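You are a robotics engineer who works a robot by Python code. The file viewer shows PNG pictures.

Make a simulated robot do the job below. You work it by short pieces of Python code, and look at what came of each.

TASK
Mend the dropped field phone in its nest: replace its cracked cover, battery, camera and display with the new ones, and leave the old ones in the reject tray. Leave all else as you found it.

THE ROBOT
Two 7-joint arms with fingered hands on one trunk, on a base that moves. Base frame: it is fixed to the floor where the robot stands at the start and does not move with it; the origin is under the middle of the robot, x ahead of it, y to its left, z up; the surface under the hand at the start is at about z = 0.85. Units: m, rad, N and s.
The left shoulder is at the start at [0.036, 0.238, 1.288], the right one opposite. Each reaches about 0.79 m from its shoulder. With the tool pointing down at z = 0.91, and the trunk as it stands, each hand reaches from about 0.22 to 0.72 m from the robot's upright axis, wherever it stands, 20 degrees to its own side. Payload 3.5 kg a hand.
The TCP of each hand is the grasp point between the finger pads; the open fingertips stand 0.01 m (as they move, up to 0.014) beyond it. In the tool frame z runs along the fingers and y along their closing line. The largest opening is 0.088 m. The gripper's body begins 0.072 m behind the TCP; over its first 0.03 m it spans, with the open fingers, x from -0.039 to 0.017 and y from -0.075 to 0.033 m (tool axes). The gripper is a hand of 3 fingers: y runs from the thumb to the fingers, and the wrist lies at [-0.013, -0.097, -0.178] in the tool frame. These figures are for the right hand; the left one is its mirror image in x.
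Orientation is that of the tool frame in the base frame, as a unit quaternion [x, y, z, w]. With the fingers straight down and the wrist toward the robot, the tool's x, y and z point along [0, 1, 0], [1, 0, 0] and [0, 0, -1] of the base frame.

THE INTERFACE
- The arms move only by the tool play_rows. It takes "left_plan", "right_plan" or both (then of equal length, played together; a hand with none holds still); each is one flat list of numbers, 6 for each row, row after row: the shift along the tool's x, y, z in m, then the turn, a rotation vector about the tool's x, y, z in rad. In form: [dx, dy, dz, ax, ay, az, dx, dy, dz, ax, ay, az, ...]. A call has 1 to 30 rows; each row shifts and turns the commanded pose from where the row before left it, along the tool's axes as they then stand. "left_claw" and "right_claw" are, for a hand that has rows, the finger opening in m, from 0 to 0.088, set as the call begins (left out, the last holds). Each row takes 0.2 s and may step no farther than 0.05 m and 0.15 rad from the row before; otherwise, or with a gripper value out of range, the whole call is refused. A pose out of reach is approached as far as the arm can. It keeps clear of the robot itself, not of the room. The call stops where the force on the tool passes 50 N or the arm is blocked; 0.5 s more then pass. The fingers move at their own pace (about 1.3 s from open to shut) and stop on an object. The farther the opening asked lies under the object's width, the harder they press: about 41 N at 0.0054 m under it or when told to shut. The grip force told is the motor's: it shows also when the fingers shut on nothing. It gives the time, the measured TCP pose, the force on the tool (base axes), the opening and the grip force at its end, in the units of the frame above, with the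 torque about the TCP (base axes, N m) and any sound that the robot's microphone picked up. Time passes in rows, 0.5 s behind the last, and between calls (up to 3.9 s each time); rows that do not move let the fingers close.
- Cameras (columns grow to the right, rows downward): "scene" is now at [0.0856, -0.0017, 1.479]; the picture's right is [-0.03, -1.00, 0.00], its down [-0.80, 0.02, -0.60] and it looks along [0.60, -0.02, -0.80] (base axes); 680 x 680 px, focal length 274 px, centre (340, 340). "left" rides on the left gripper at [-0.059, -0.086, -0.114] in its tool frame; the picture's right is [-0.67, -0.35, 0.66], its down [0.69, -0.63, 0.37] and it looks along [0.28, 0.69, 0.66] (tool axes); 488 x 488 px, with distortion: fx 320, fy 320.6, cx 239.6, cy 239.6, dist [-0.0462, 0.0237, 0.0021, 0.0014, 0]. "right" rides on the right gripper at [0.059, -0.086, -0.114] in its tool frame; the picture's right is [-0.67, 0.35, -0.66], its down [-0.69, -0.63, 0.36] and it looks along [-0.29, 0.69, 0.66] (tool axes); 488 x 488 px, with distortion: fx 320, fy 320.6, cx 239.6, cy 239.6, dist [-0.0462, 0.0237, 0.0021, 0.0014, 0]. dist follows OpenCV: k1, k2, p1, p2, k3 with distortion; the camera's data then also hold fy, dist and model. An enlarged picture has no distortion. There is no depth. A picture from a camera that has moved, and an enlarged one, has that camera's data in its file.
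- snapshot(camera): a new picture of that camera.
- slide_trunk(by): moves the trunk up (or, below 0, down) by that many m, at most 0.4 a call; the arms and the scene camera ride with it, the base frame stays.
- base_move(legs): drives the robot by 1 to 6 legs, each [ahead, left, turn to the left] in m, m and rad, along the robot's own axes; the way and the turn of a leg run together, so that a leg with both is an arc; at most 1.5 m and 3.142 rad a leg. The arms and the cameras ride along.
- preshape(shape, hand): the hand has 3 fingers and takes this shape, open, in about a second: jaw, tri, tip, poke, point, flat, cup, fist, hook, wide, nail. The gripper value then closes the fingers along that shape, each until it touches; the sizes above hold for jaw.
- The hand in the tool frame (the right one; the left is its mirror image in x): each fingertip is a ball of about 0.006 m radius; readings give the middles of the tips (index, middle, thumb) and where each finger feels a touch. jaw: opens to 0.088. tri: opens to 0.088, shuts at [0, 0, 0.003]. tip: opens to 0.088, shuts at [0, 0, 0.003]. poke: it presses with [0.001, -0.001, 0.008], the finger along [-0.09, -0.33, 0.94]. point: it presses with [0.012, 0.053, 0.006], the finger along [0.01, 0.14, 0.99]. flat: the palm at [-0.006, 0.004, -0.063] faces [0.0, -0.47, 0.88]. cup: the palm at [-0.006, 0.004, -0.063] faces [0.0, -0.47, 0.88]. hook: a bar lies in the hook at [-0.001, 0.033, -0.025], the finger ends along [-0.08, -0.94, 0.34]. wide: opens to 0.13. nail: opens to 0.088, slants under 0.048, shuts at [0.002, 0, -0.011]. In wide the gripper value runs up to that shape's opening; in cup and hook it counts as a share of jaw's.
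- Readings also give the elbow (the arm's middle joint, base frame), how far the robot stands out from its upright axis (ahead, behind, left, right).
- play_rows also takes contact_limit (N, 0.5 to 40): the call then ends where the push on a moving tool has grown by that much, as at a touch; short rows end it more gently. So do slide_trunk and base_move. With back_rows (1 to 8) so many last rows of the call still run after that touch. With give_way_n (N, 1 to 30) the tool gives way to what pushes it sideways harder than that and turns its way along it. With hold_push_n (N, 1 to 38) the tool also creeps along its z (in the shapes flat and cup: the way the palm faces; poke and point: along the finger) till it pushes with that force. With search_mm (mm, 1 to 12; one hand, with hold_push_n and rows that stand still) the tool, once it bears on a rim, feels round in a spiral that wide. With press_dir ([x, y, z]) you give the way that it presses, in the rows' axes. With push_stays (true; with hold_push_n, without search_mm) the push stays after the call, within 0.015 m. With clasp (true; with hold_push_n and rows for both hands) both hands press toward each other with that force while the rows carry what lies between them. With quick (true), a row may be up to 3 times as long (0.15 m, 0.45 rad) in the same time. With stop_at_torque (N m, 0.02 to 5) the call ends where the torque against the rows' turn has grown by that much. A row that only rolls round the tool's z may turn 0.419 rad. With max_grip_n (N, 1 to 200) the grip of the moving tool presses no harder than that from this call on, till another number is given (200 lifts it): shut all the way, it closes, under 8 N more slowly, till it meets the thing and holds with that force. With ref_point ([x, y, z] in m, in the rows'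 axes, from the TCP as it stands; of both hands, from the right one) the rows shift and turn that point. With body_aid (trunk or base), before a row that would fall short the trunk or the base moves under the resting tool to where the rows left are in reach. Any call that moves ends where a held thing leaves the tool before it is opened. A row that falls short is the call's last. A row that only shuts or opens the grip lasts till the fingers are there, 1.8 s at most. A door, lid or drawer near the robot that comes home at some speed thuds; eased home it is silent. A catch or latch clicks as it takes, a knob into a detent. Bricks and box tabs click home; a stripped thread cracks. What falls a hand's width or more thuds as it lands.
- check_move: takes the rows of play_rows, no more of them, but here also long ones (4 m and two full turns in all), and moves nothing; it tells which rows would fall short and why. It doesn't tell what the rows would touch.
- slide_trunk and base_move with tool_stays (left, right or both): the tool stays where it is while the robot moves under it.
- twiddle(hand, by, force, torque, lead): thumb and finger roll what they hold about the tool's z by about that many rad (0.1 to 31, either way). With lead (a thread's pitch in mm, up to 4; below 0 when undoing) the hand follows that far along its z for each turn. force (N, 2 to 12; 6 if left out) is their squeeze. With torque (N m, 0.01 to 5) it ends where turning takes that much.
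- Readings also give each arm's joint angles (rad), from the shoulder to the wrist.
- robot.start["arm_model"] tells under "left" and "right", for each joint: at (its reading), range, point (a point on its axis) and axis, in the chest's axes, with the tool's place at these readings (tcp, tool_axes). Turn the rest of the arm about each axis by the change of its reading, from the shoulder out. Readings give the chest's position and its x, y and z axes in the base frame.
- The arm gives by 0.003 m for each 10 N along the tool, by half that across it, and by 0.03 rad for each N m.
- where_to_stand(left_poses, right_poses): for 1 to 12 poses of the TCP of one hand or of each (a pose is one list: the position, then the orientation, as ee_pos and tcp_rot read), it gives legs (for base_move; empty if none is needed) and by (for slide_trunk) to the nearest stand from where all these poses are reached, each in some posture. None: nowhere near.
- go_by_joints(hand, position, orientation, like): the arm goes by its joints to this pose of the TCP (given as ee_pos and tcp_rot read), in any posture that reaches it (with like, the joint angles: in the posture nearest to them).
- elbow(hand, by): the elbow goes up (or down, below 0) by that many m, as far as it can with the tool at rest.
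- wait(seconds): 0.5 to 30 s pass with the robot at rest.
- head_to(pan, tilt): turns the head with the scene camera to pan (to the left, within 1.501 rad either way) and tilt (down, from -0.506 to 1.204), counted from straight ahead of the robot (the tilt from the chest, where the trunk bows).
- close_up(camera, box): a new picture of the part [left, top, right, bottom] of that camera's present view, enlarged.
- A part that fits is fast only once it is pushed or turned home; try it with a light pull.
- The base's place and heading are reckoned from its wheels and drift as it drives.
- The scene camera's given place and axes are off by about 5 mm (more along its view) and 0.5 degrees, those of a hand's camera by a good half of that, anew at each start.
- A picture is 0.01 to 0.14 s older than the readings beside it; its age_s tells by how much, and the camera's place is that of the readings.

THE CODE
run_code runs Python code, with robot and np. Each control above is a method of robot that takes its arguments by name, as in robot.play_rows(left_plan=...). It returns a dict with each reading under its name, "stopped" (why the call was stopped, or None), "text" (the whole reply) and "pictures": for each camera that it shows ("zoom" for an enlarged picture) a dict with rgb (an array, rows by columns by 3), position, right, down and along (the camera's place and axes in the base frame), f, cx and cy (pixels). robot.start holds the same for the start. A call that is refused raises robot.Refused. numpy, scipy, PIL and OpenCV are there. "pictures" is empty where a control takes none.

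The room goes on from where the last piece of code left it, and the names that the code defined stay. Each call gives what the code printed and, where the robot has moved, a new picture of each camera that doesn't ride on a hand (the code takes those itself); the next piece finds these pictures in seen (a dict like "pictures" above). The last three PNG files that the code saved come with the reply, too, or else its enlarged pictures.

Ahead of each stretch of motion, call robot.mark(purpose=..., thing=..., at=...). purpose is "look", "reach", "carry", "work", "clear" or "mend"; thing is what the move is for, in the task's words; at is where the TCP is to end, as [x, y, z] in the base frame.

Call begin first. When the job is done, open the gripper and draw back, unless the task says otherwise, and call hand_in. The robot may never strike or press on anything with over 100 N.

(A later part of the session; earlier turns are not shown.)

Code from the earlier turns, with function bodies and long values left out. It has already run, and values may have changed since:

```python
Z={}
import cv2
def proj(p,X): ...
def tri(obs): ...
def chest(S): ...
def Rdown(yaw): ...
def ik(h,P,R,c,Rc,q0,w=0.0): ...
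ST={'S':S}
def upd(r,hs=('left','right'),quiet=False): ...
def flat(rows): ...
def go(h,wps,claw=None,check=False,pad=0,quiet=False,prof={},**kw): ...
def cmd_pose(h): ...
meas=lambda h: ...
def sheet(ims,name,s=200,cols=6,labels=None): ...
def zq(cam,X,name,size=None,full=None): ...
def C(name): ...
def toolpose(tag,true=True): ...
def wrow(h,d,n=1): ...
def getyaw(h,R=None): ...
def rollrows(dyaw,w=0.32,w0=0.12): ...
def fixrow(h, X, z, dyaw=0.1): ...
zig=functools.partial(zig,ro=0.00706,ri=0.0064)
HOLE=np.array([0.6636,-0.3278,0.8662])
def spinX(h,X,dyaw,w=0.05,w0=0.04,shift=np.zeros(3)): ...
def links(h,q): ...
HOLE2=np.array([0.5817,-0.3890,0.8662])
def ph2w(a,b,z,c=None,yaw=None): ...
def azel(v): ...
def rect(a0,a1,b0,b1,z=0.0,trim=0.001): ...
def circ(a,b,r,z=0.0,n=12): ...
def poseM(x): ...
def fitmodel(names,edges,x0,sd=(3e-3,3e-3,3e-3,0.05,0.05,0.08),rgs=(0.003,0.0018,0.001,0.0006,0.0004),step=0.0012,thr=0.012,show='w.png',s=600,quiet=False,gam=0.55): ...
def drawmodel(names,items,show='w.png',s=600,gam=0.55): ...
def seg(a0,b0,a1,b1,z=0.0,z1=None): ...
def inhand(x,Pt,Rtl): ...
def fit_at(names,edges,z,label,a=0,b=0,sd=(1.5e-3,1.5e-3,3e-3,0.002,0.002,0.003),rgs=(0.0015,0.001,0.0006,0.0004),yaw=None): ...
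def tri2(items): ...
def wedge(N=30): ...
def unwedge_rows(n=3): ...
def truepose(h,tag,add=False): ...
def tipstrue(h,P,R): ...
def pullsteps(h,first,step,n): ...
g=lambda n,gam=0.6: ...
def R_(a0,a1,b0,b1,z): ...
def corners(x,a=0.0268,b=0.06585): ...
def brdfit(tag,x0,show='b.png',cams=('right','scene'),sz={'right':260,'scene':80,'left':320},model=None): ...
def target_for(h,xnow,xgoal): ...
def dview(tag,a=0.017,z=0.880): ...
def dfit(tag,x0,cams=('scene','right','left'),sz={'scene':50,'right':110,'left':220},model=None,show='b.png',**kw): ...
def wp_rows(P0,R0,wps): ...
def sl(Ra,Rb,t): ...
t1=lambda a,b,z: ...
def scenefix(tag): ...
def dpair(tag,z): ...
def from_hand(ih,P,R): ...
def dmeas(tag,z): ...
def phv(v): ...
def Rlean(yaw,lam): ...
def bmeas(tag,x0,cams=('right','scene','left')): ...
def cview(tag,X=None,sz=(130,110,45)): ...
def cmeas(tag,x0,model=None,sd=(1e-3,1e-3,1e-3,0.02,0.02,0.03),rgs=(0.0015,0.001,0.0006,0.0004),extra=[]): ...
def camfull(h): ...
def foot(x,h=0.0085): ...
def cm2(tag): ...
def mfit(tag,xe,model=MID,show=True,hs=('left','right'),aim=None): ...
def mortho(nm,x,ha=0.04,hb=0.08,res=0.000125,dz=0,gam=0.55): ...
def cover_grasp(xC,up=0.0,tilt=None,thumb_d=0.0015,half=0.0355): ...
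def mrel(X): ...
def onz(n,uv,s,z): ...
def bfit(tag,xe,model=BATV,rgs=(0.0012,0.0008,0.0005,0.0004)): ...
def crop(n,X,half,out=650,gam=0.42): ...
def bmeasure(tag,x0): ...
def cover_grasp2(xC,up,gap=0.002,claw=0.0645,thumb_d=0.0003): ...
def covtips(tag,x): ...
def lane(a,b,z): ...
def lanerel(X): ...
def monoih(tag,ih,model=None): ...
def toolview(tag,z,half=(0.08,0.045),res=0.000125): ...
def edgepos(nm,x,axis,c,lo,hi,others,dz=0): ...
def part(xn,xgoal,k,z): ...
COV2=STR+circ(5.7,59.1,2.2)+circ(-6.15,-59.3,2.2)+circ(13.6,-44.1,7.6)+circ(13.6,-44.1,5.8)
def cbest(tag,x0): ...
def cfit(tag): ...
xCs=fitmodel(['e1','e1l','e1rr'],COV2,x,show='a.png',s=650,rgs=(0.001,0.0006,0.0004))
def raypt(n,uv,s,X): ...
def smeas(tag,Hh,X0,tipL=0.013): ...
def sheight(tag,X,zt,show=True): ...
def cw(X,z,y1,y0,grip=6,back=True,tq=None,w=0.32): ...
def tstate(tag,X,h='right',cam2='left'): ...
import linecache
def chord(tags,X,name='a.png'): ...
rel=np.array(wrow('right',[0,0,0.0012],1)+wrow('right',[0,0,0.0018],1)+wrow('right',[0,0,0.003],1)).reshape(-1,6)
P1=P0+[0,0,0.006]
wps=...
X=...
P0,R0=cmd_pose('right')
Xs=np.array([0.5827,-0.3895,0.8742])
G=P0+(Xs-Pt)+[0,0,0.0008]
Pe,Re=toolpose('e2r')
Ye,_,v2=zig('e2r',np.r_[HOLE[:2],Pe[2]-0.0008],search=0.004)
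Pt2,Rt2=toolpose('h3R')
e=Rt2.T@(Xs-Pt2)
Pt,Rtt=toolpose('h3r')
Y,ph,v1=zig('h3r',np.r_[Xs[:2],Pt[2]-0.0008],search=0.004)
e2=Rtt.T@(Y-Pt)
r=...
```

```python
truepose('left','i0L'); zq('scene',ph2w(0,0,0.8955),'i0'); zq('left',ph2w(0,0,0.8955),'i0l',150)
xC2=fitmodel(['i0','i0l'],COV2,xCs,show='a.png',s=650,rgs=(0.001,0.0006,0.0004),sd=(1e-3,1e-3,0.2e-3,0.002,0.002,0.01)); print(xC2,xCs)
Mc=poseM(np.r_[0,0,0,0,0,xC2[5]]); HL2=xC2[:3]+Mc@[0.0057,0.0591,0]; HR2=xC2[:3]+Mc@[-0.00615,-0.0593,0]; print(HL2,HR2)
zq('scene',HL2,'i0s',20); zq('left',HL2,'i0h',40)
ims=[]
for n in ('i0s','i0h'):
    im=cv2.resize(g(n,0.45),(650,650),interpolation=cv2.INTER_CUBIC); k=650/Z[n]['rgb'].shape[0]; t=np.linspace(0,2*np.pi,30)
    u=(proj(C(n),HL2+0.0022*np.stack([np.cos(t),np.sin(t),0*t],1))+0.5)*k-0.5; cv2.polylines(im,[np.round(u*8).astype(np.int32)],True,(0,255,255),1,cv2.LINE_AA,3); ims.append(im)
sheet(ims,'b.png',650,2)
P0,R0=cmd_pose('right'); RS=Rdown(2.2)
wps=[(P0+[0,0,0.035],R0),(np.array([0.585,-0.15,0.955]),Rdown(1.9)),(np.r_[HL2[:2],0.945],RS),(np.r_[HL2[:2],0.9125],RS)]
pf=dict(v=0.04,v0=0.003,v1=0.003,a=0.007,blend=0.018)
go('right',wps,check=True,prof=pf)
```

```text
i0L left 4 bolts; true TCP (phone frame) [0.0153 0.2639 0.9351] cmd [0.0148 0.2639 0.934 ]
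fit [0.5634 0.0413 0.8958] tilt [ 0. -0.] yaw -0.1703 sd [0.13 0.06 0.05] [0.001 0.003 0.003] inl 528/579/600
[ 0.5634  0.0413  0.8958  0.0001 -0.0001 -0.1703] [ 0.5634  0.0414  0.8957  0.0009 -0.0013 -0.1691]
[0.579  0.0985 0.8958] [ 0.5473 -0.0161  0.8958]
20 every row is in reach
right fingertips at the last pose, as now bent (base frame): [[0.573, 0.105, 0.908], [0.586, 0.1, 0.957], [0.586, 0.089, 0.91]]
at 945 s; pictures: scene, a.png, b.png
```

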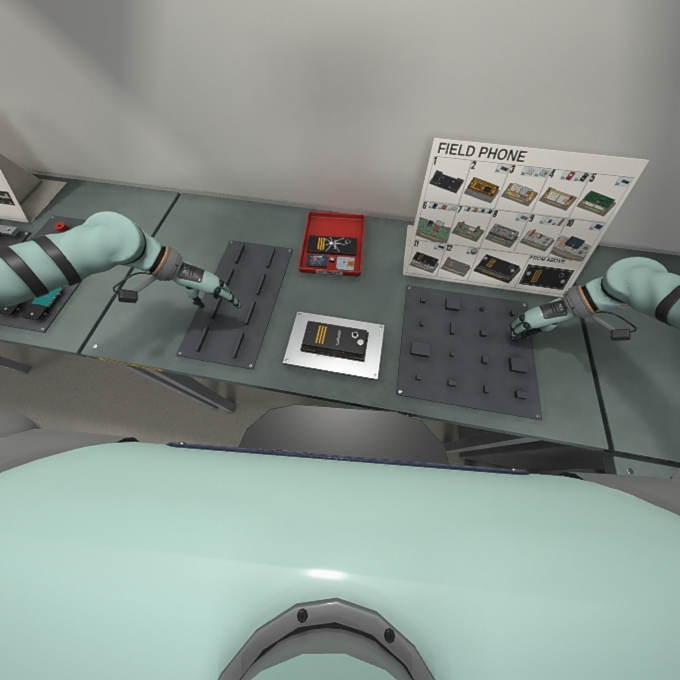

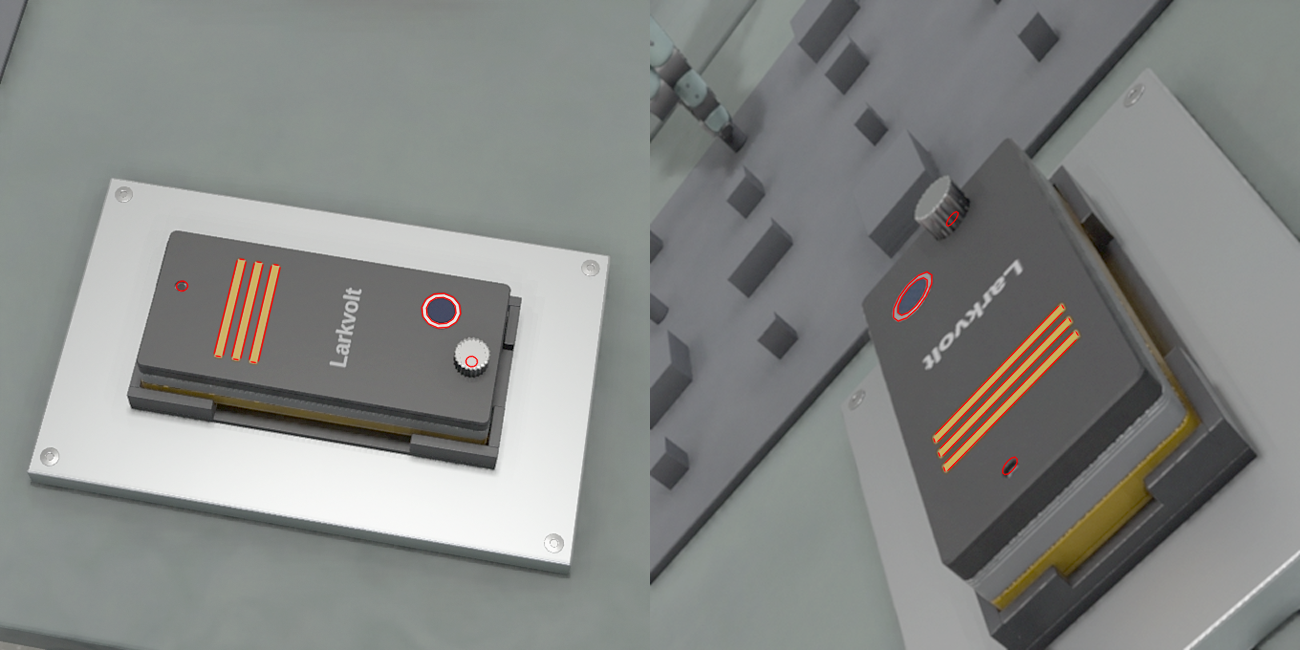

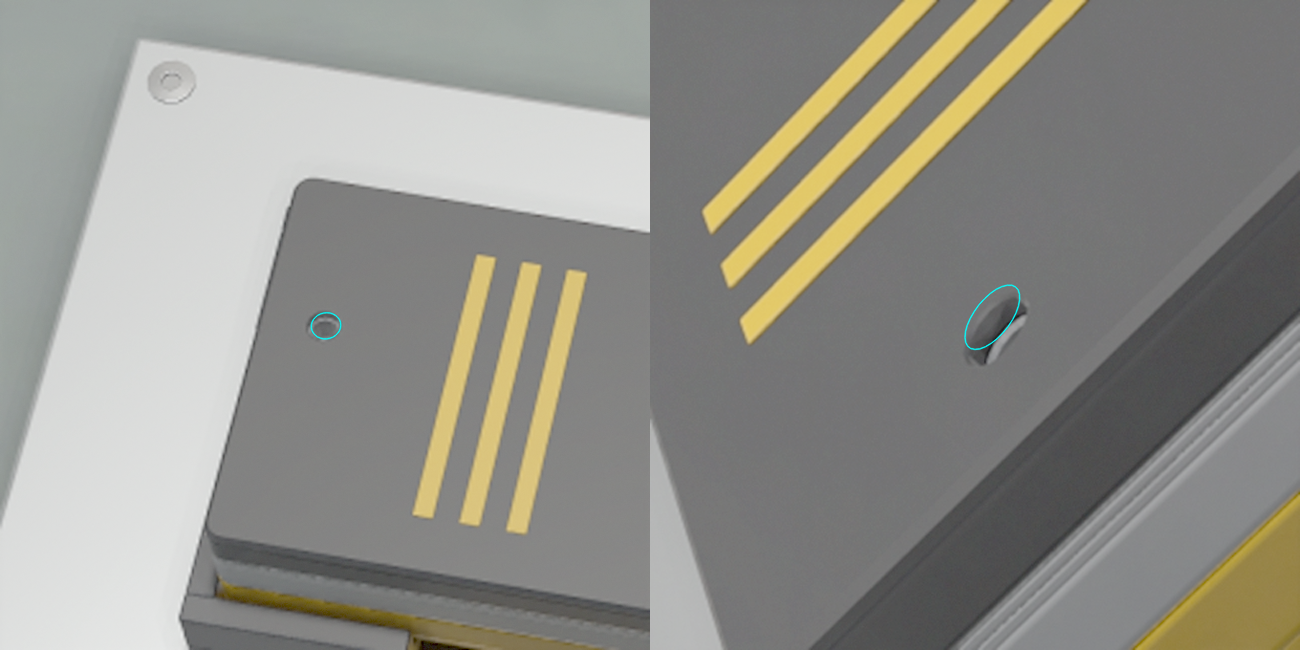

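```python
HL=np.array([0.5788,0.0989,0.8957])
wps=[(P0+[0,0,0.035],R0),(np.array([0.585,-0.15,0.955]),Rdown(1.9)),(np.r_[HL[:2],0.945],RS),(np.r_[HL[:2],0.9125],RS)]
robot.mark(purpose='carry',thing='left thumb screw',at=[float(HL[0]),float(HL[1]),0.906])
r=go('right',wps,prof=pf)
Xt=smeas('j1',HL,np.r_[HL[:2],0.9128]); print(toolpose('j1R')[0],cmd_pose('right')[0])
```

```text
t 949.7 stopped: None
right [0.579  0.0984 0.9126] yaw 2.199 zax [-0.004 -0.001 -1.   ] F [-0.4, 0.9, 0.2] T [0.0, 0.01, -0.01] w 0.0092 gf 6.5 q [ 1.22  0.27 -1.43  1.28  2.21 -1.2  -0.92] tips [[0.0014, 0.0098, 0.0041], [-0.0071, -0.0019, -0.0496], [0.0004, -0.0131, 0.0013]]
  | right_touch: [[0.001, 0.0043, 0.003], -, [0.0011, -0.008, 0.0013]]
  | right joints allow a turn about the tool's z of: [0.698, -1.222]
head [0.5802 0.0974 0.9131] [0.0, 0.0] tip-hole mm [ 1.38 -1.47  4.41] phase 3.0 5.25
[0.579 0.099 0.913] [0.5787 0.0991 0.912 ]
at 950 s; pictures: scene, a.png
```

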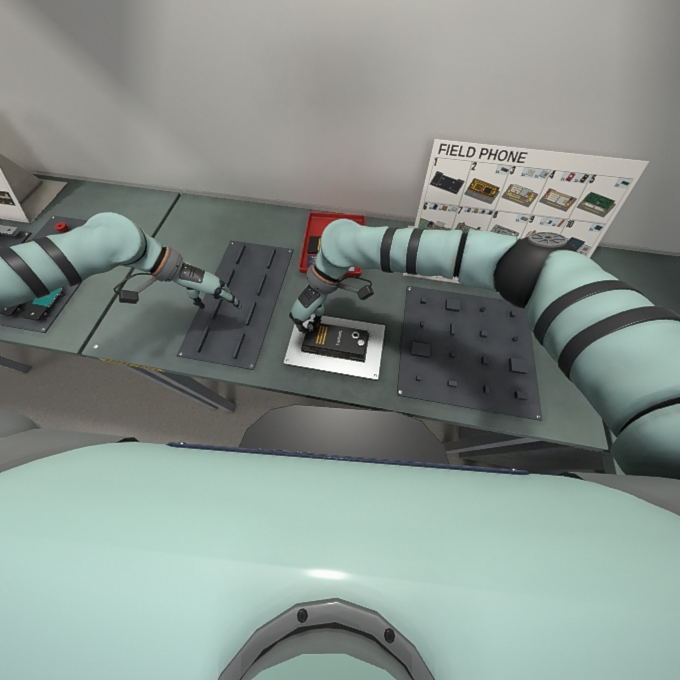

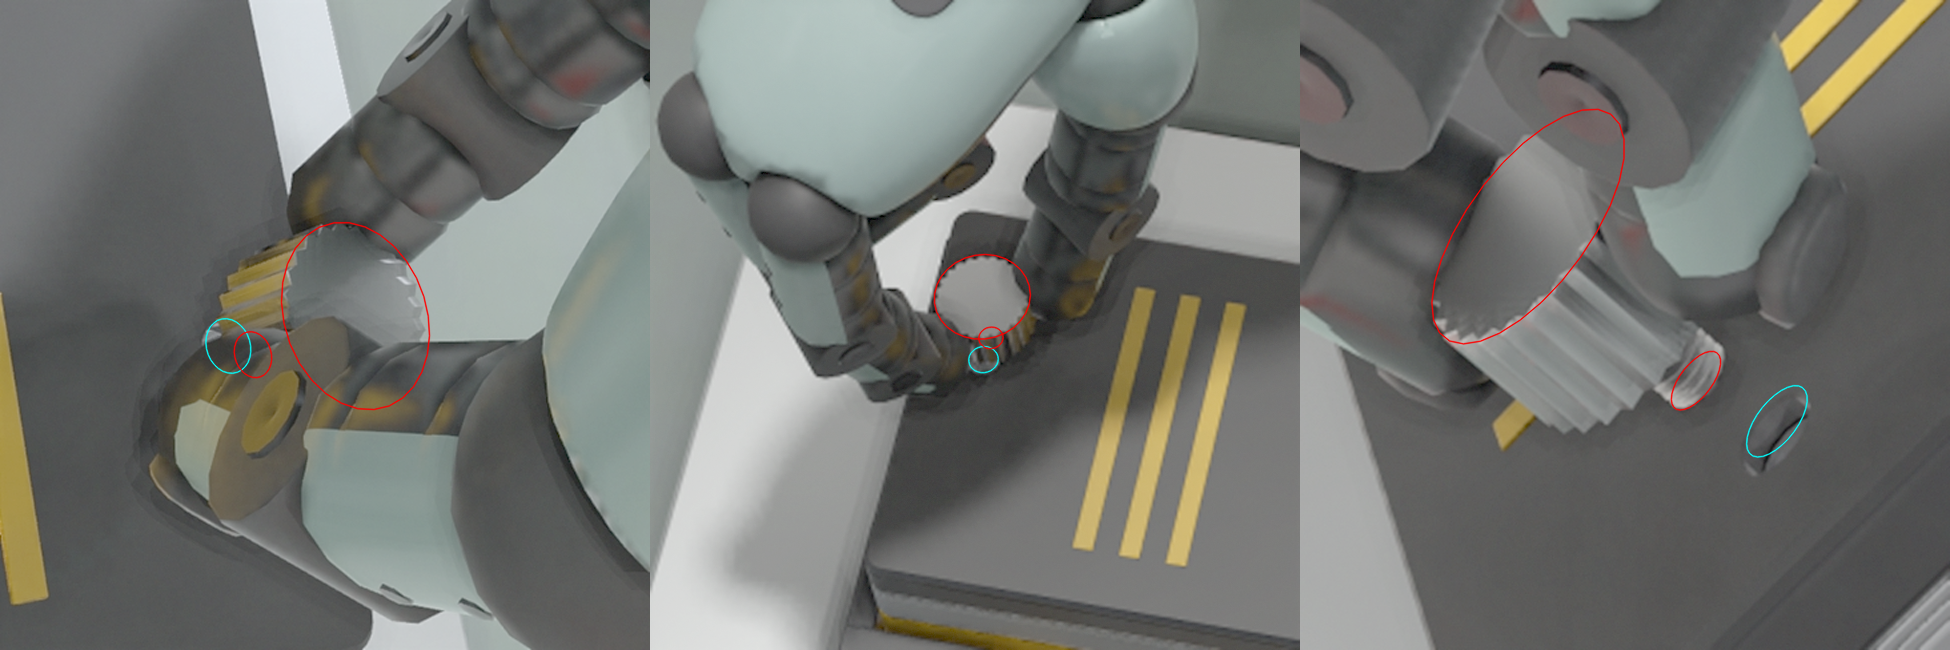

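```python
HL=np.array([0.5791,0.0988,0.8957])
r=upd(robot.play_rows(right_plan=wrow('right',[-0.0005,0.0008,-0.002],1)+wrow('right',[-0.0001,0.0003,-0.0011],1)),('right',))
Xt=smeas('j2',HL,np.r_[HL[:2],0.910]); print(toolpose('j2R')[0],cmd_pose('right')[0])
```

```text
t 950.5 stopped: None
right [0.5782 0.0986 0.9101] yaw 2.199 zax [-0.004 -0.001 -1.   ] F [-1.0, 0.2, -0.3] T [0.01, 0.02, -0.01] w 0.0092 gf 6.1 q [ 1.22  0.26 -1.43  1.27  2.21 -1.19 -0.92] tips [[0.0014, 0.0098, 0.0041], [-0.0071, -0.0019, -0.0496], [0.0004, -0.0131, 0.0013]]
  | right_touch: [[0.0006, 0.0056, 0.0033], -, [0.001, -0.0077, 0.0006]]
  | right joints allow a turn about the tool's z of: [0.698, -1.222]
head [0.5796 0.0981 0.9099] [0.1, 0.1] tip-hole mm [ 0.51 -0.72  1.2 ] phase 5.25 5.25
[0.5786 0.0995 0.9098] [0.5782 0.1001 0.909 ]
at 951 s; pictures: scene, a.png
```

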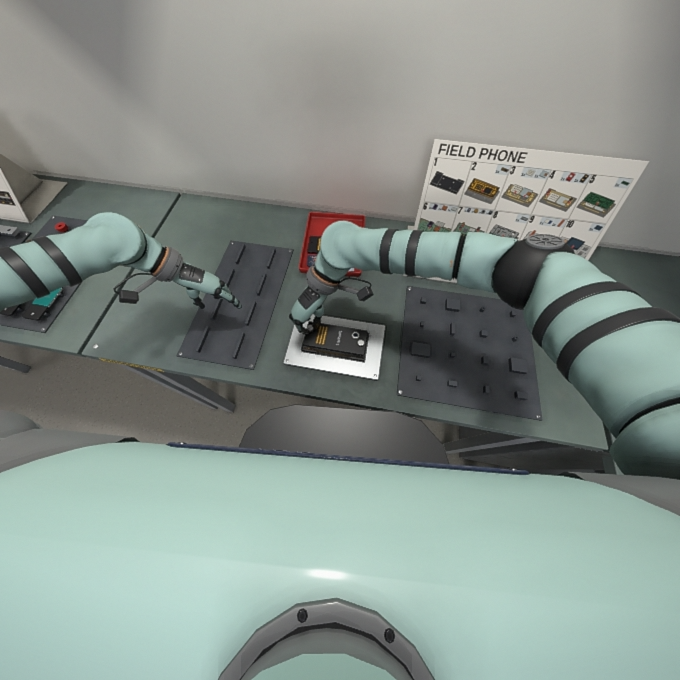

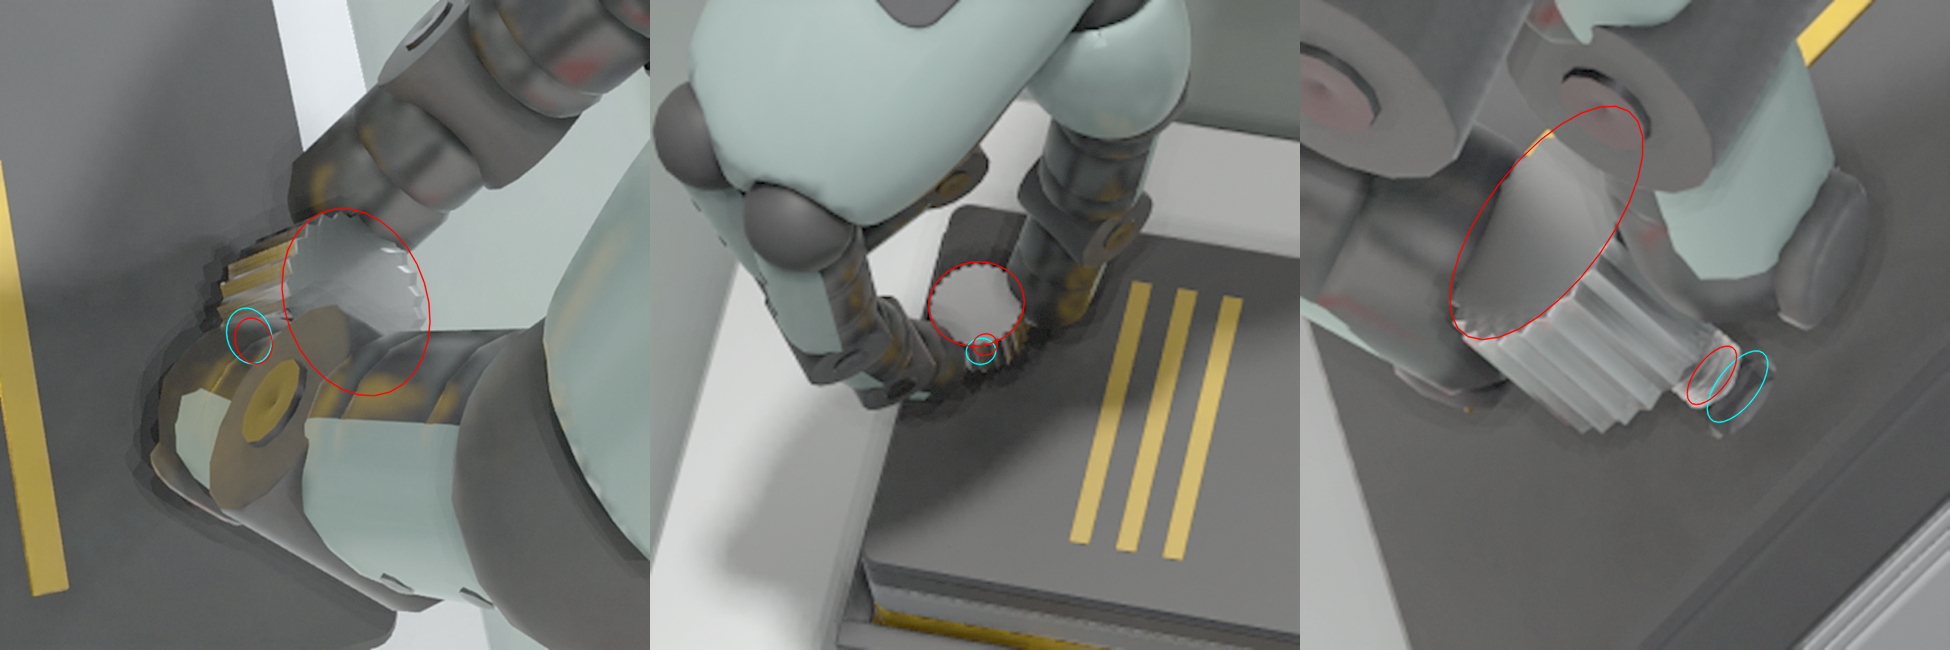

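```python
rows=sum([wrow('right',np.array(d)*1e-3,1) for d in ((-0.15,0.6,0),(0,0,-0.4),(0,0,-0.7),(0,0,-0.9),(0,0,-1),(0,0,-1),(0,0,-1))],[])
r=upd(robot.play_rows(right_plan=rows,contact_limit=2.5),('right',))
Xt=smeas('j3',HL,np.r_[HL[:2],0.9065]); print(toolpose('j3R')[0],cmd_pose('right')[0])
```

```text
t 952.6 stopped: stopped in row 7 (right hand): the force on the tool changed by as much as was asked; the commanded pose now lies on the row's line, as far along as the tool got
right [0.578  0.1009 0.9063] yaw 2.199 zax [-0.004 -0.001 -1.   ] F [0.8, 0.8, 0.2] T [0.03, -0.01, 0.01] w 0.0079 gf 6.1 q [ 1.21  0.26 -1.43  1.26  2.2  -1.19 -0.92] tips [[0.0014, 0.0098, 0.0041], [-0.0071, -0.0019, -0.0496], [0.0004, -0.0131, 0.0013]]
  | right_touch: [[-0.0003, 0.0055, 0.004], -, [-0.0005, -0.0079, 0.0021]]
  | right joints allow a turn about the tool's z of: [0.698, -1.222]
  | stopped in row 7 (right hand): the force on the tool changed by as much as was asked; the commanded pose now lies on the row's line, as far along as the tool got
head [0.5793 0.0991 0.906 ] [0.1, 0.1] tip-hole mm [ 0.17  0.28 -2.72] phase 3.0 3.0
[0.578  0.1003 0.9061] [0.5778 0.1007 0.906 ]
at 953 s; pictures: scene, a.png
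```

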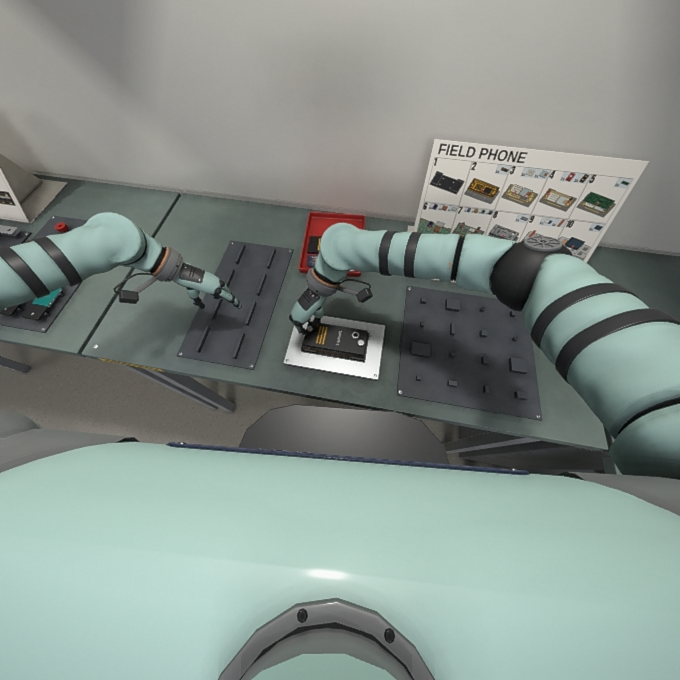

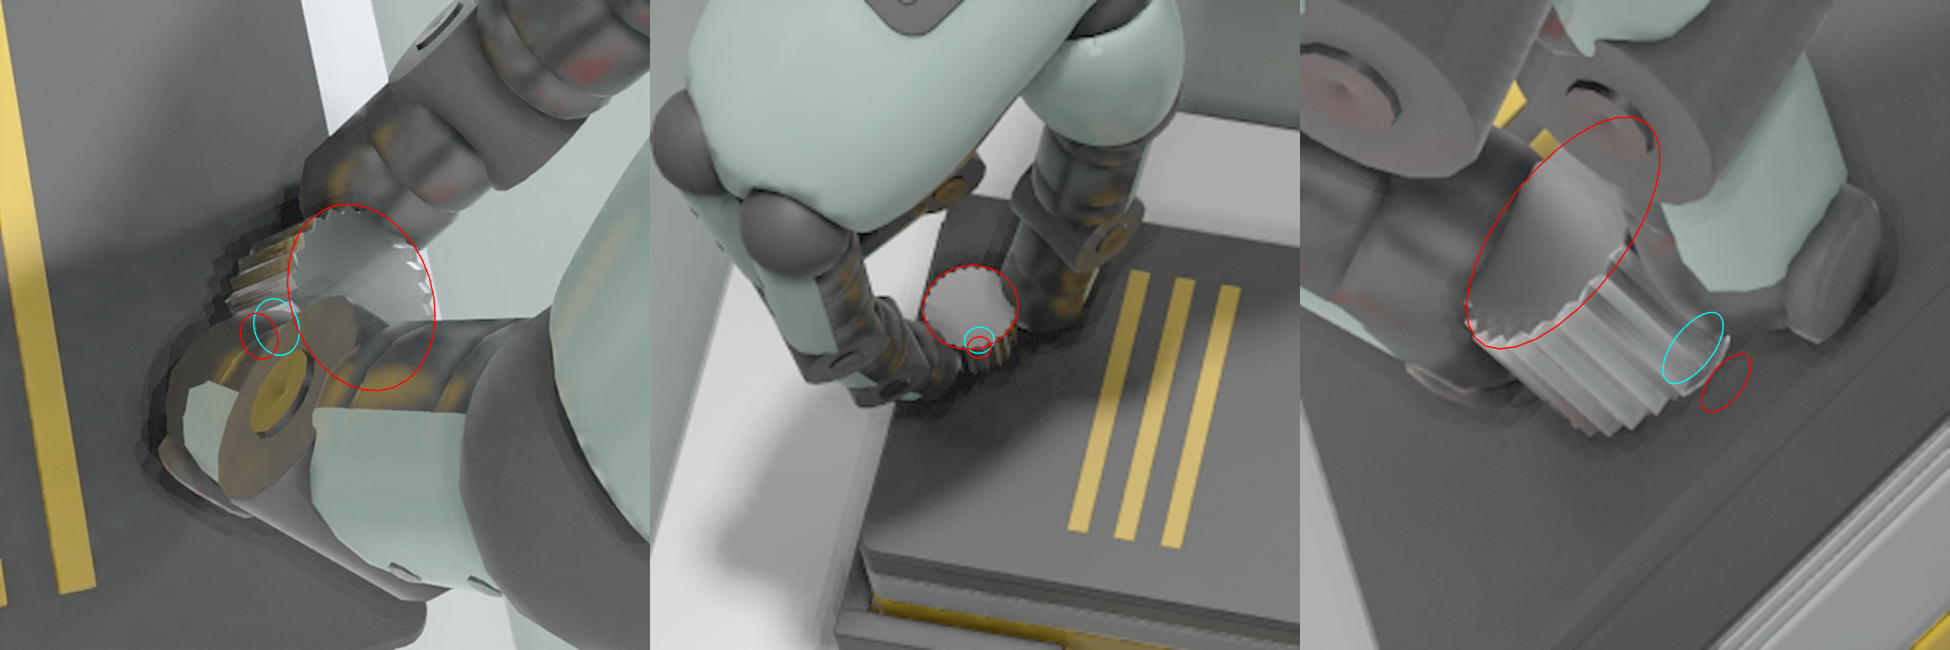

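```python
XL=np.array([0.5791,0.0989])
rows=spinX('right',np.r_[XL,0.906],-0.3-getyaw('right'),w=0.145,w0=0.08); print(len(rows))
print(robot.check_move(right_plan=flat(rows))['text'][:400])
for y0,y1 in ((2.5,-0.3),(2.9,-0.5),(3.2,-0.7)):
    t=np.vstack([rollrows(y1-2.2,w=0.4),rollrows(y0-y1,w=0.4)]); print(y0,y1,len(t),robot.check_move(right_plan=flat(t))['text'][:400])
cc,RR=chest(ST['S']); q=np.array(ST['S']['right_joint angles'])
for yw in (2.2,1.8,1.4,1.0,0.6,0.2,-0.2,-0.6):
    q,ep,er,mg=ik('right',np.r_[XL,0.906],Rdown(yw),cc,RR,q); pts,_=links('right',q); print(yw,q.round(2),'%.4f mg %.2f'%(ep,mg),'elbow',pts[3].round(2),'wrist',pts[5].round(3))
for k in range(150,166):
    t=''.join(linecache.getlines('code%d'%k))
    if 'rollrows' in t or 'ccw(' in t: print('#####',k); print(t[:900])
```

```text
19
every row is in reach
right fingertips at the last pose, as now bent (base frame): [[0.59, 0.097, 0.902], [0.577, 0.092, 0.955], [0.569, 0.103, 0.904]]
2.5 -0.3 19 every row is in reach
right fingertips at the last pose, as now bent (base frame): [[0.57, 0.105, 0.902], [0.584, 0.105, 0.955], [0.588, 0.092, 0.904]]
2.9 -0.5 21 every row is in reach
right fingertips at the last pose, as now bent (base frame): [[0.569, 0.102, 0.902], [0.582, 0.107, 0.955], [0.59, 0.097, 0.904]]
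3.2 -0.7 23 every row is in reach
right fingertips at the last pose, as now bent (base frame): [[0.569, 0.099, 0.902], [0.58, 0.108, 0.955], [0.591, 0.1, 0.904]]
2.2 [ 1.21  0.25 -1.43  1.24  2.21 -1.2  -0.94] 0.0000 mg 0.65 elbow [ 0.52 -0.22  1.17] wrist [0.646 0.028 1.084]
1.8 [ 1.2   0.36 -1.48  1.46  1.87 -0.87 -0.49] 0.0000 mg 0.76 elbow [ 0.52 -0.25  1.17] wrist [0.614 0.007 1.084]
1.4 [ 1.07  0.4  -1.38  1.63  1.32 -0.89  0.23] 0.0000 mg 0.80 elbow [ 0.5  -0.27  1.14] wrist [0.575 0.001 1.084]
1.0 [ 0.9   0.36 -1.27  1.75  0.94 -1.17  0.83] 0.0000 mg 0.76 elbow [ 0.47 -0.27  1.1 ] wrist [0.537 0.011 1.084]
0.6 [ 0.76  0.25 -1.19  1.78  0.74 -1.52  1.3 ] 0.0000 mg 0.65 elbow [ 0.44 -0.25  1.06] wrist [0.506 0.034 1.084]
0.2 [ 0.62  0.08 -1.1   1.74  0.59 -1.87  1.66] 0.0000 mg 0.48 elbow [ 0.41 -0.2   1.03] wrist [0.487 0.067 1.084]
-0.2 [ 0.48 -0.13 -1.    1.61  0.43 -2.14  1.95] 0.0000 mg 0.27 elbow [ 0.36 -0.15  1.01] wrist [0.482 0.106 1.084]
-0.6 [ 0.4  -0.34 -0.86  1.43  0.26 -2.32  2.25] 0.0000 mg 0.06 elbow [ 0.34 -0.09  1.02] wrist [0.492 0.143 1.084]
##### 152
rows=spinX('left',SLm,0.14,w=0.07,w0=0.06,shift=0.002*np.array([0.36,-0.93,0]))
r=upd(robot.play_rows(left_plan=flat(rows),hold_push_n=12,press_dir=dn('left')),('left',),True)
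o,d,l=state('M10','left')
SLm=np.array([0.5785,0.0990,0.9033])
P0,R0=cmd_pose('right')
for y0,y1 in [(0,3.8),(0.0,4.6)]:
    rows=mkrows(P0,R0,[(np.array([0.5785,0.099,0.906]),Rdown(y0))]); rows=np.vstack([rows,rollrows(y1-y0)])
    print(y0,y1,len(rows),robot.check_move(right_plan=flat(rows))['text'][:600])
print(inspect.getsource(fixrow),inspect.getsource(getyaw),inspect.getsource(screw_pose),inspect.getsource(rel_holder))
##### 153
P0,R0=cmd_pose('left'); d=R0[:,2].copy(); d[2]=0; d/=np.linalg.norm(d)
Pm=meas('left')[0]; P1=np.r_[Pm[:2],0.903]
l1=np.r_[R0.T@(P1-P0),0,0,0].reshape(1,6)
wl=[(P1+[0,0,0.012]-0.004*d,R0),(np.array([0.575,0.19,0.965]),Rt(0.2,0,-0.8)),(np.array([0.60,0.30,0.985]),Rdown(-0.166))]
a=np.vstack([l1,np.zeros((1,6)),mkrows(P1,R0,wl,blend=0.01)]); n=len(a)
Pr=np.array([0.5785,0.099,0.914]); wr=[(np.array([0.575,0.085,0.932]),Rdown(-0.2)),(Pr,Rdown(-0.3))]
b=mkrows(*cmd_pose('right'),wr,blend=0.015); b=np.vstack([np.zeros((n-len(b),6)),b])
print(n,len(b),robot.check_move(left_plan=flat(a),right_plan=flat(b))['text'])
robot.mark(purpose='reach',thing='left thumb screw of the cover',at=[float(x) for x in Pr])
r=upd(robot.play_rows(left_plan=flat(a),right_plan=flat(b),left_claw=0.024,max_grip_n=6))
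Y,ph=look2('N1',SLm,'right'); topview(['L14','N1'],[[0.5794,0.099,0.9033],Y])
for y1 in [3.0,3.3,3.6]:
at 953 s; pictures: scene
```

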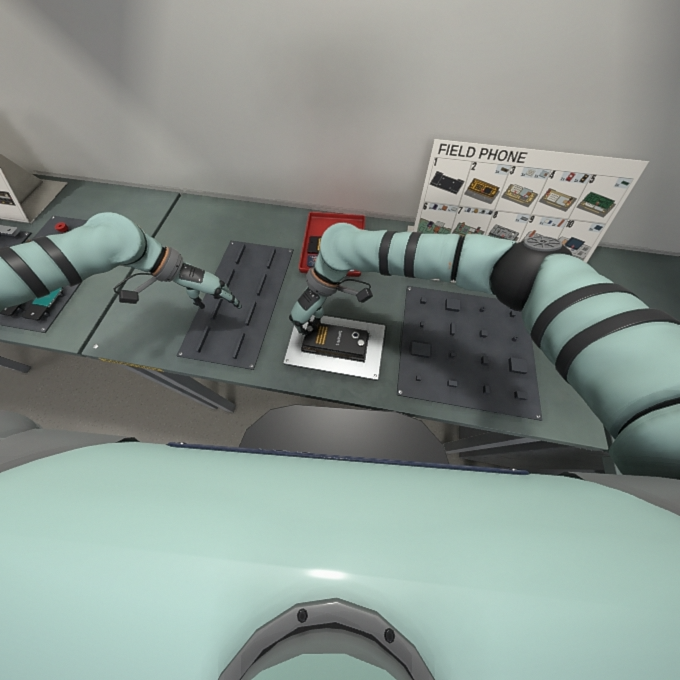

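```python
robot.mark(purpose='work',thing='left thumb screw, turn it in clockwise',at=[float(XL[0]),float(XL[1]),0.9058])
rows=spinX('right',np.r_[XL,0.906],-0.3-getyaw('right'),w=0.145,w0=0.08,shift=np.array([0,0,-0.0004]))
r=upd(robot.play_rows(right_plan=flat(rows),stop_at_torque=0.06),('right',))
if not r['stopped']:
    rows=np.vstack([np.zeros((1,6)),fixrow('right',XL,0.9062,0.0),rollrows(2.5-getyaw('right'),w=0.4)])
    r=upd(robot.play_rows(right_plan=flat(rows),right_claw=0.023),('right',))
zt,ph=sheight('j4',XL,0.9058)
```

```text
t 956.7 stopped: None
right [0.5813 0.0981 0.9069] yaw -0.301 zax [-0.001 -0.006 -1.   ] F [-1.3, 1.4, 1.2] T [-0.01, 0.0, -0.01] w 0.0086 gf 2.4 q [ 0.75 -0.02 -1.19  1.59  0.85 -2.32  2.44] tips [[0.0014, 0.0098, 0.0041], [-0.0069, -0.0025, -0.0457], [0.0, -0.0139, 0.0026]]
  | right_touch: [[0.0003, 0.0051, 0.0041], -, [-0.0003, -0.0084, 0.003]]
  | right joints allow a turn about the tool's z of: [0.175, -1.745]
t 960.5 stopped: None
right [0.5788 0.0994 0.9071] yaw 2.504 zax [-0.005 -0.003 -1.   ] F [0.0, 0.4, 0.5] T [0.0, 0.01, -0.02] w 0.0254 gf 0.0 q [ 1.27  0.16 -1.46  1.08  2.41 -1.43 -1.18] tips [[-0.0002, 0.0175, 0.0029], [-0.0069, -0.003, -0.04], [0.0002, -0.0181, 0.0032]]
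  | right joints allow a turn about the tool's z of: [0.873, -0.873]
j4 top above cover 10.05 mm (z 0.9059) miss 0.0002 phase l 1.5 r 1.5 cover shift [0.09 0.01 0.1 ]
at 960 s; pictures: scene, a.png
```

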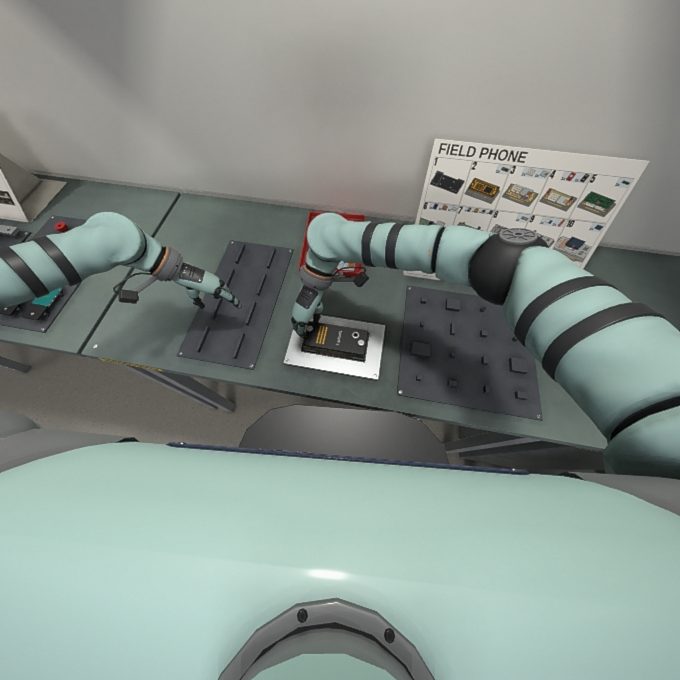

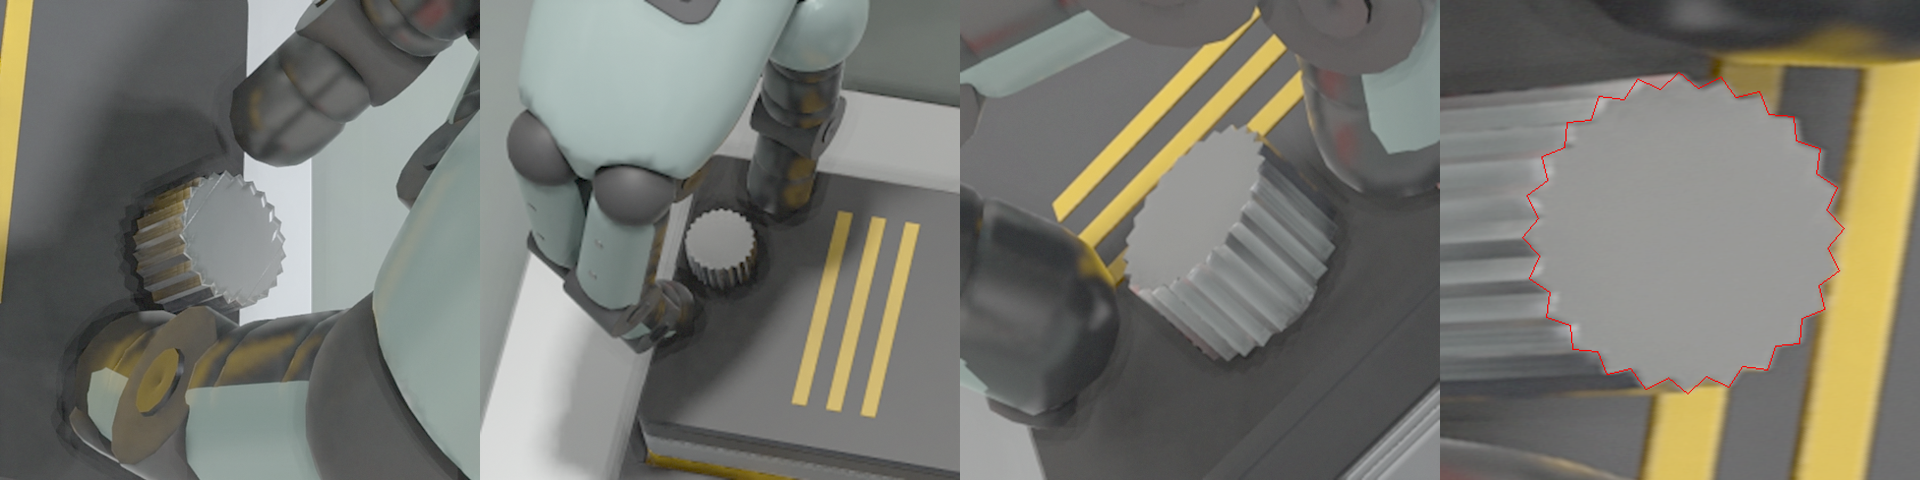

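```python
for k in range(3):
    r=cw(XL,0.9058,-0.3,2.5)
    if r['stopped']: break
    z1,ph=sheight('j%d'%(5+k),XL,zt-0.0003)
    ok=abs(zt-z1-0.00031)<0.00017; zt=z1
    if not ok: print('odd step'); break
```

```text
grip [0.0007, 0.0121, 0.0032] [0.0003, -0.0099, 0.002] 6.1 F [0.3, -1.3, 0.4] None
 turned to -0.30 [0.002, 0.0115, 0.0026] [0.0015, -0.0098, 0.0034] 6.5 F [-1.0, 3.2, 0.4] T [0.02, -0.01, 0.0] None [0.5784, 0.0999, 0.9057] []
j5 top above cover 9.86 mm (z 0.9060) miss 0.0003 phase l 14.25 r 14.25 cover shift [-0.19  0.    0.36]
 grip [0.0002, 0.0118, 0.003] [-0.001, -0.0102, 0.0034] 5.6 F [-0.6, 0.4, -0.3] None
 turned to -0.30 [-0.0002, 0.0112, 0.0021] [-0.0003, -0.0109, 0.0033] 6.4 F [-0.9, -0.2, -0.2] T [0.03, 0.02, 0.03] None [0.5785, 0.0986, 0.9062] []
j6 top above cover 9.55 mm (z 0.9053) miss 0.0005 phase l 3.75 r 3.75 cover shift [-0.28  0.    0.04]
 grip [0.0009, 0.0084, 0.0031] [0.0012, -0.0132, 0.0011] 6.1 F [-1.9, 1.1, 0.6] None
 turned to -0.30 [0.001, 0.0091, 0.004] [-0.001, -0.0129, 0.0019] 6.1 F [0.4, -0.9, -0.3] T [-0.04, -0.01, -0.01] None [0.58, 0.0991, 0.9075] []
j7 top above cover 9.19 mm (z 0.9049) miss 0.0000 phase l 0.0 r 0.75 cover shift [-0.26  0.01 -0.01]
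at 986 s; pictures: scene, a.png
```

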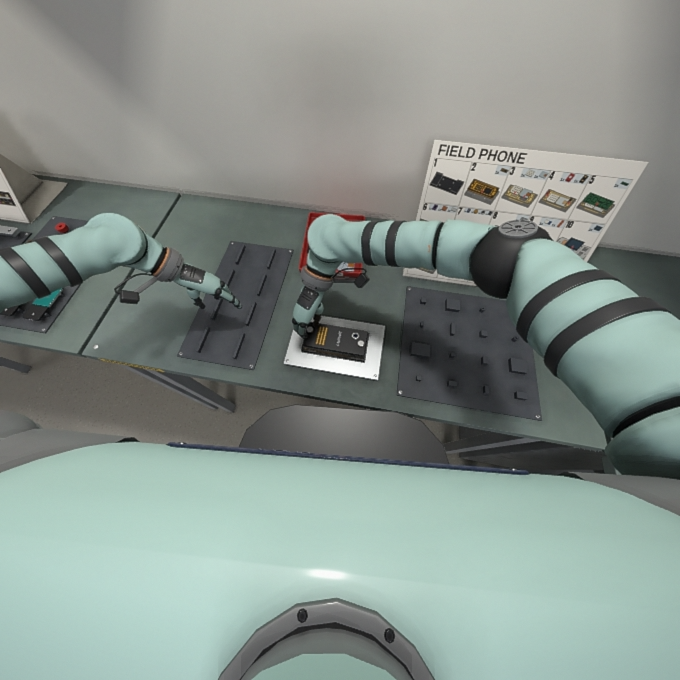

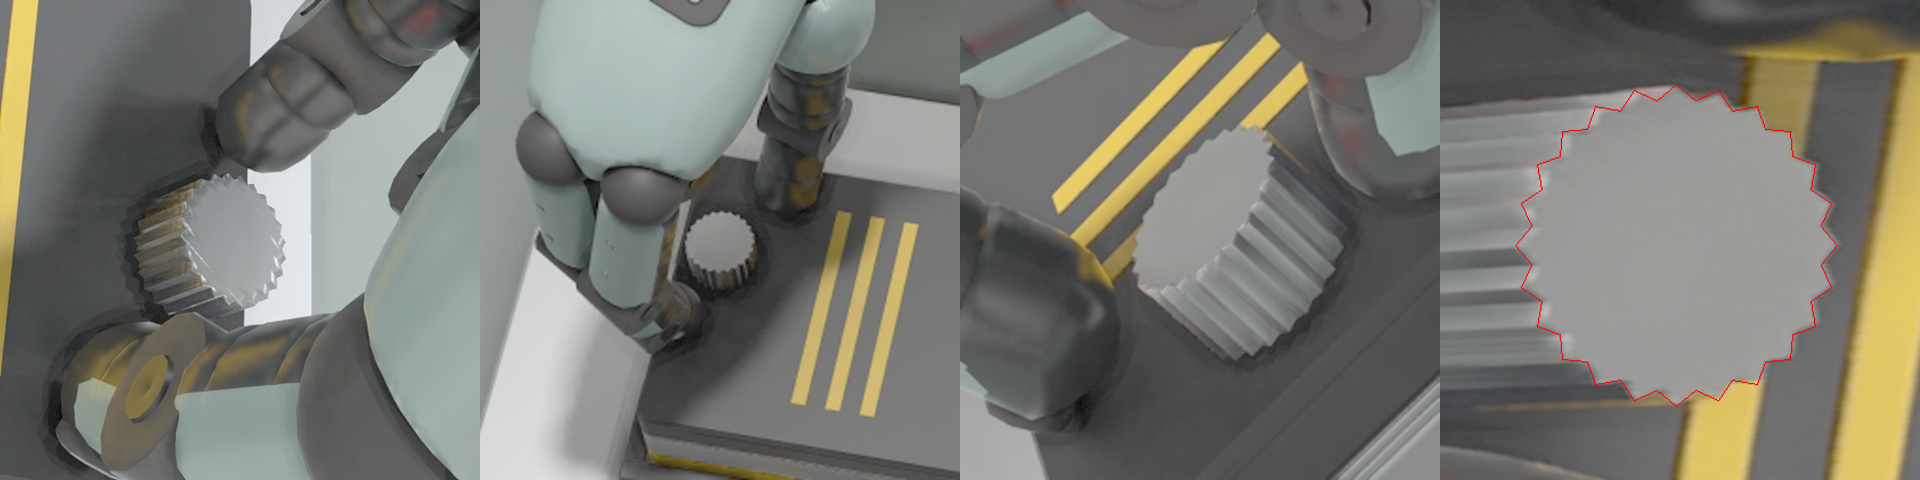

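```python
XL=np.array([0.5789,0.0989])
for k in range(3):
    r=cw(XL,0.9056,-0.3,2.5,tq=None if k<2 else 0.06)
    if r['stopped']: break
    z1,ph=sheight('j%d'%(8+k),XL,zt-0.0003)
    ok=abs(zt-z1-0.00031)<0.00017; zt=z1
    if not ok: print('odd step'); break
```

```text
grip [0.0003, 0.0101, 0.0037] [0.0003, -0.0112, 0.0014] 5.5 F [-0.8, -0.7, -0.6] None
 turned to -0.30 [0.0011, 0.0099, 0.004] [0.0013, -0.0122, 0.0031] 2.9 F [0.1, -0.4, -0.2] T [0.01, -0.01, 0.01] None [0.5802, 0.0989, 0.9067] []
j8 top above cover 9.03 mm (z 0.9048) miss 0.0008 phase l 12.75 r 13.5 cover shift [-0.43  0.    0.07]
 grip [0.001, 0.0108, 0.0033] [0.0001, -0.011, 0.0025] 6.2 F [1.2, -0.2, -0.2] None
 turned to -0.30 [0.001, 0.0108, 0.0033] [0.0001, -0.011, 0.0025] 5.6 F [1.6, -0.3, -0.6] T [-0.02, 0.01, 0.02] None [0.5778, 0.0982, 0.9058] []
j9 top above cover 8.72 mm (z 0.9044) miss 0.0007 phase l 3.75 r 3.75 cover shift [-0.43  0.   -0.03]
 grip [0.0004, 0.0097, 0.004] [0.0002, -0.0115, 0.0016] 5.8 F [-2.7, 1.4, 1.0] None
 turned to -0.30 [0.0011, 0.0103, 0.0035] [0.0008, -0.0122, 0.0025] 5.7 F [0.8, -1.0, 0.9] T [0.0, -0.01, -0.01] None [0.5795, 0.0979, 0.9055] []
j10 top above cover 8.35 mm (z 0.9042) miss 0.0002 phase l 12.75 r 13.5 cover shift [-0.08  0.01  0.06]
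at 1011 s; pictures: scene, a.png
```

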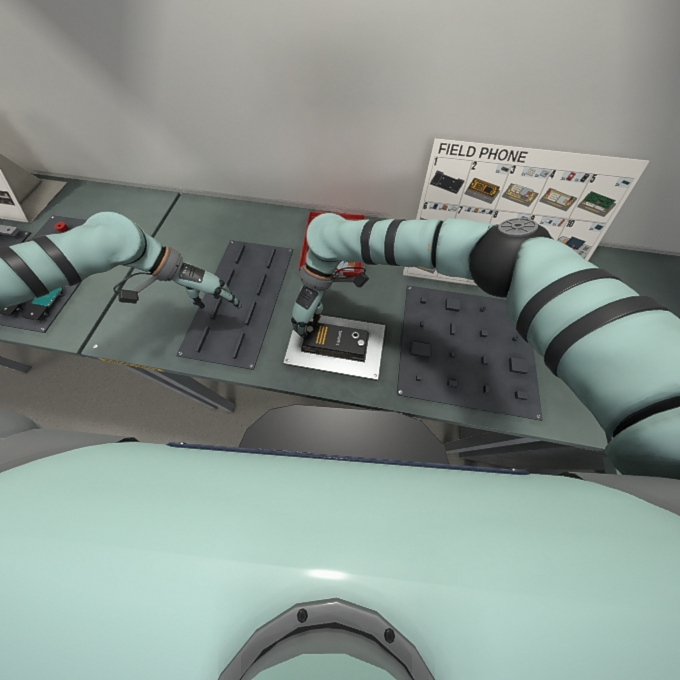

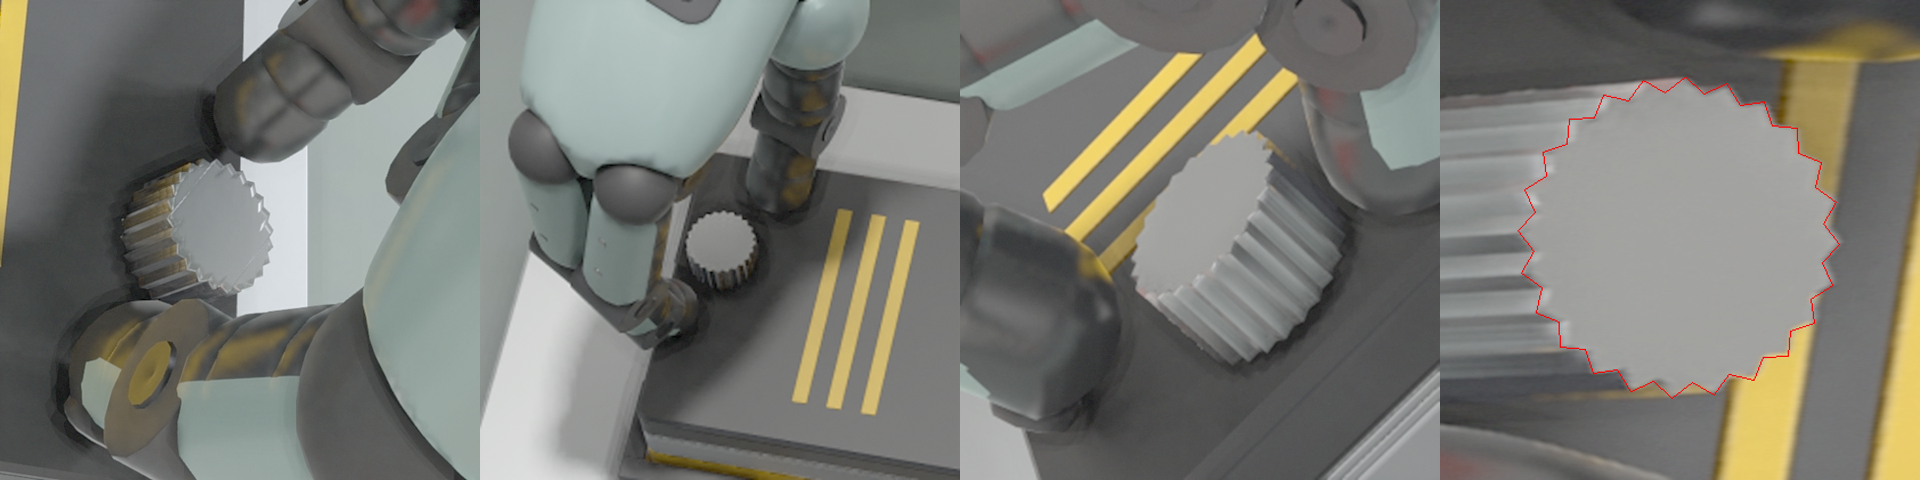

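```python
XL=np.array([0.5790,0.0989])
r=cw(XL,0.9056,-0.3,2.5,tq=0.05,w=0.28)
z1,ph=sheight('j11',XL,zt-0.0003); print(zt-z1); zt=z1
if not r['stopped']:
    r=cw(XL,0.9056,-0.3,2.5,tq=0.035,w=0.18,back=False)
    z1,ph=sheight('j12',XL,zt-0.0003); print(zt-z1)
```

```text
grip [0.0012, 0.0105, 0.0053] [-0.0001, -0.0117, 0.0031] 6.0 F [-1.4, 1.0, 0.7] None
 turned to -0.30 [0.0009, 0.0085, 0.0035] [0.0008, -0.013, 0.0018] 6.3 F [1.1, -1.8, 0.1] T [-0.03, -0.02, 0.01] None [0.5795, 0.0994, 0.9057] []
j11 top above cover 8.08 mm (z 0.9038) miss 0.0005 phase l 7.5 r 7.5 cover shift [-0.83  0.01 -0.07]
0.0002672265156092868
 grip [0.0016, 0.012, 0.0043] [0.0002, -0.011, 0.0016] 6.0 F [-0.3, 0.2, 2.1] None
 turned to -0.30 [0.0011, 0.0096, 0.0035] [-0.0002, -0.0126, 0.0028] 5.6 F [0.6, -0.4, 1.2] T [-0.01, 0.03, 0.0] None [0.58, 0.0978, 0.9051] []
j12 top above cover 7.81 mm (z 0.9038) miss 0.0003 phase l 3.75 r 4.5 cover shift [-0.17  0.01  0.27]
0.0002730445308080087
at 1025 s; pictures: scene, a.png
```

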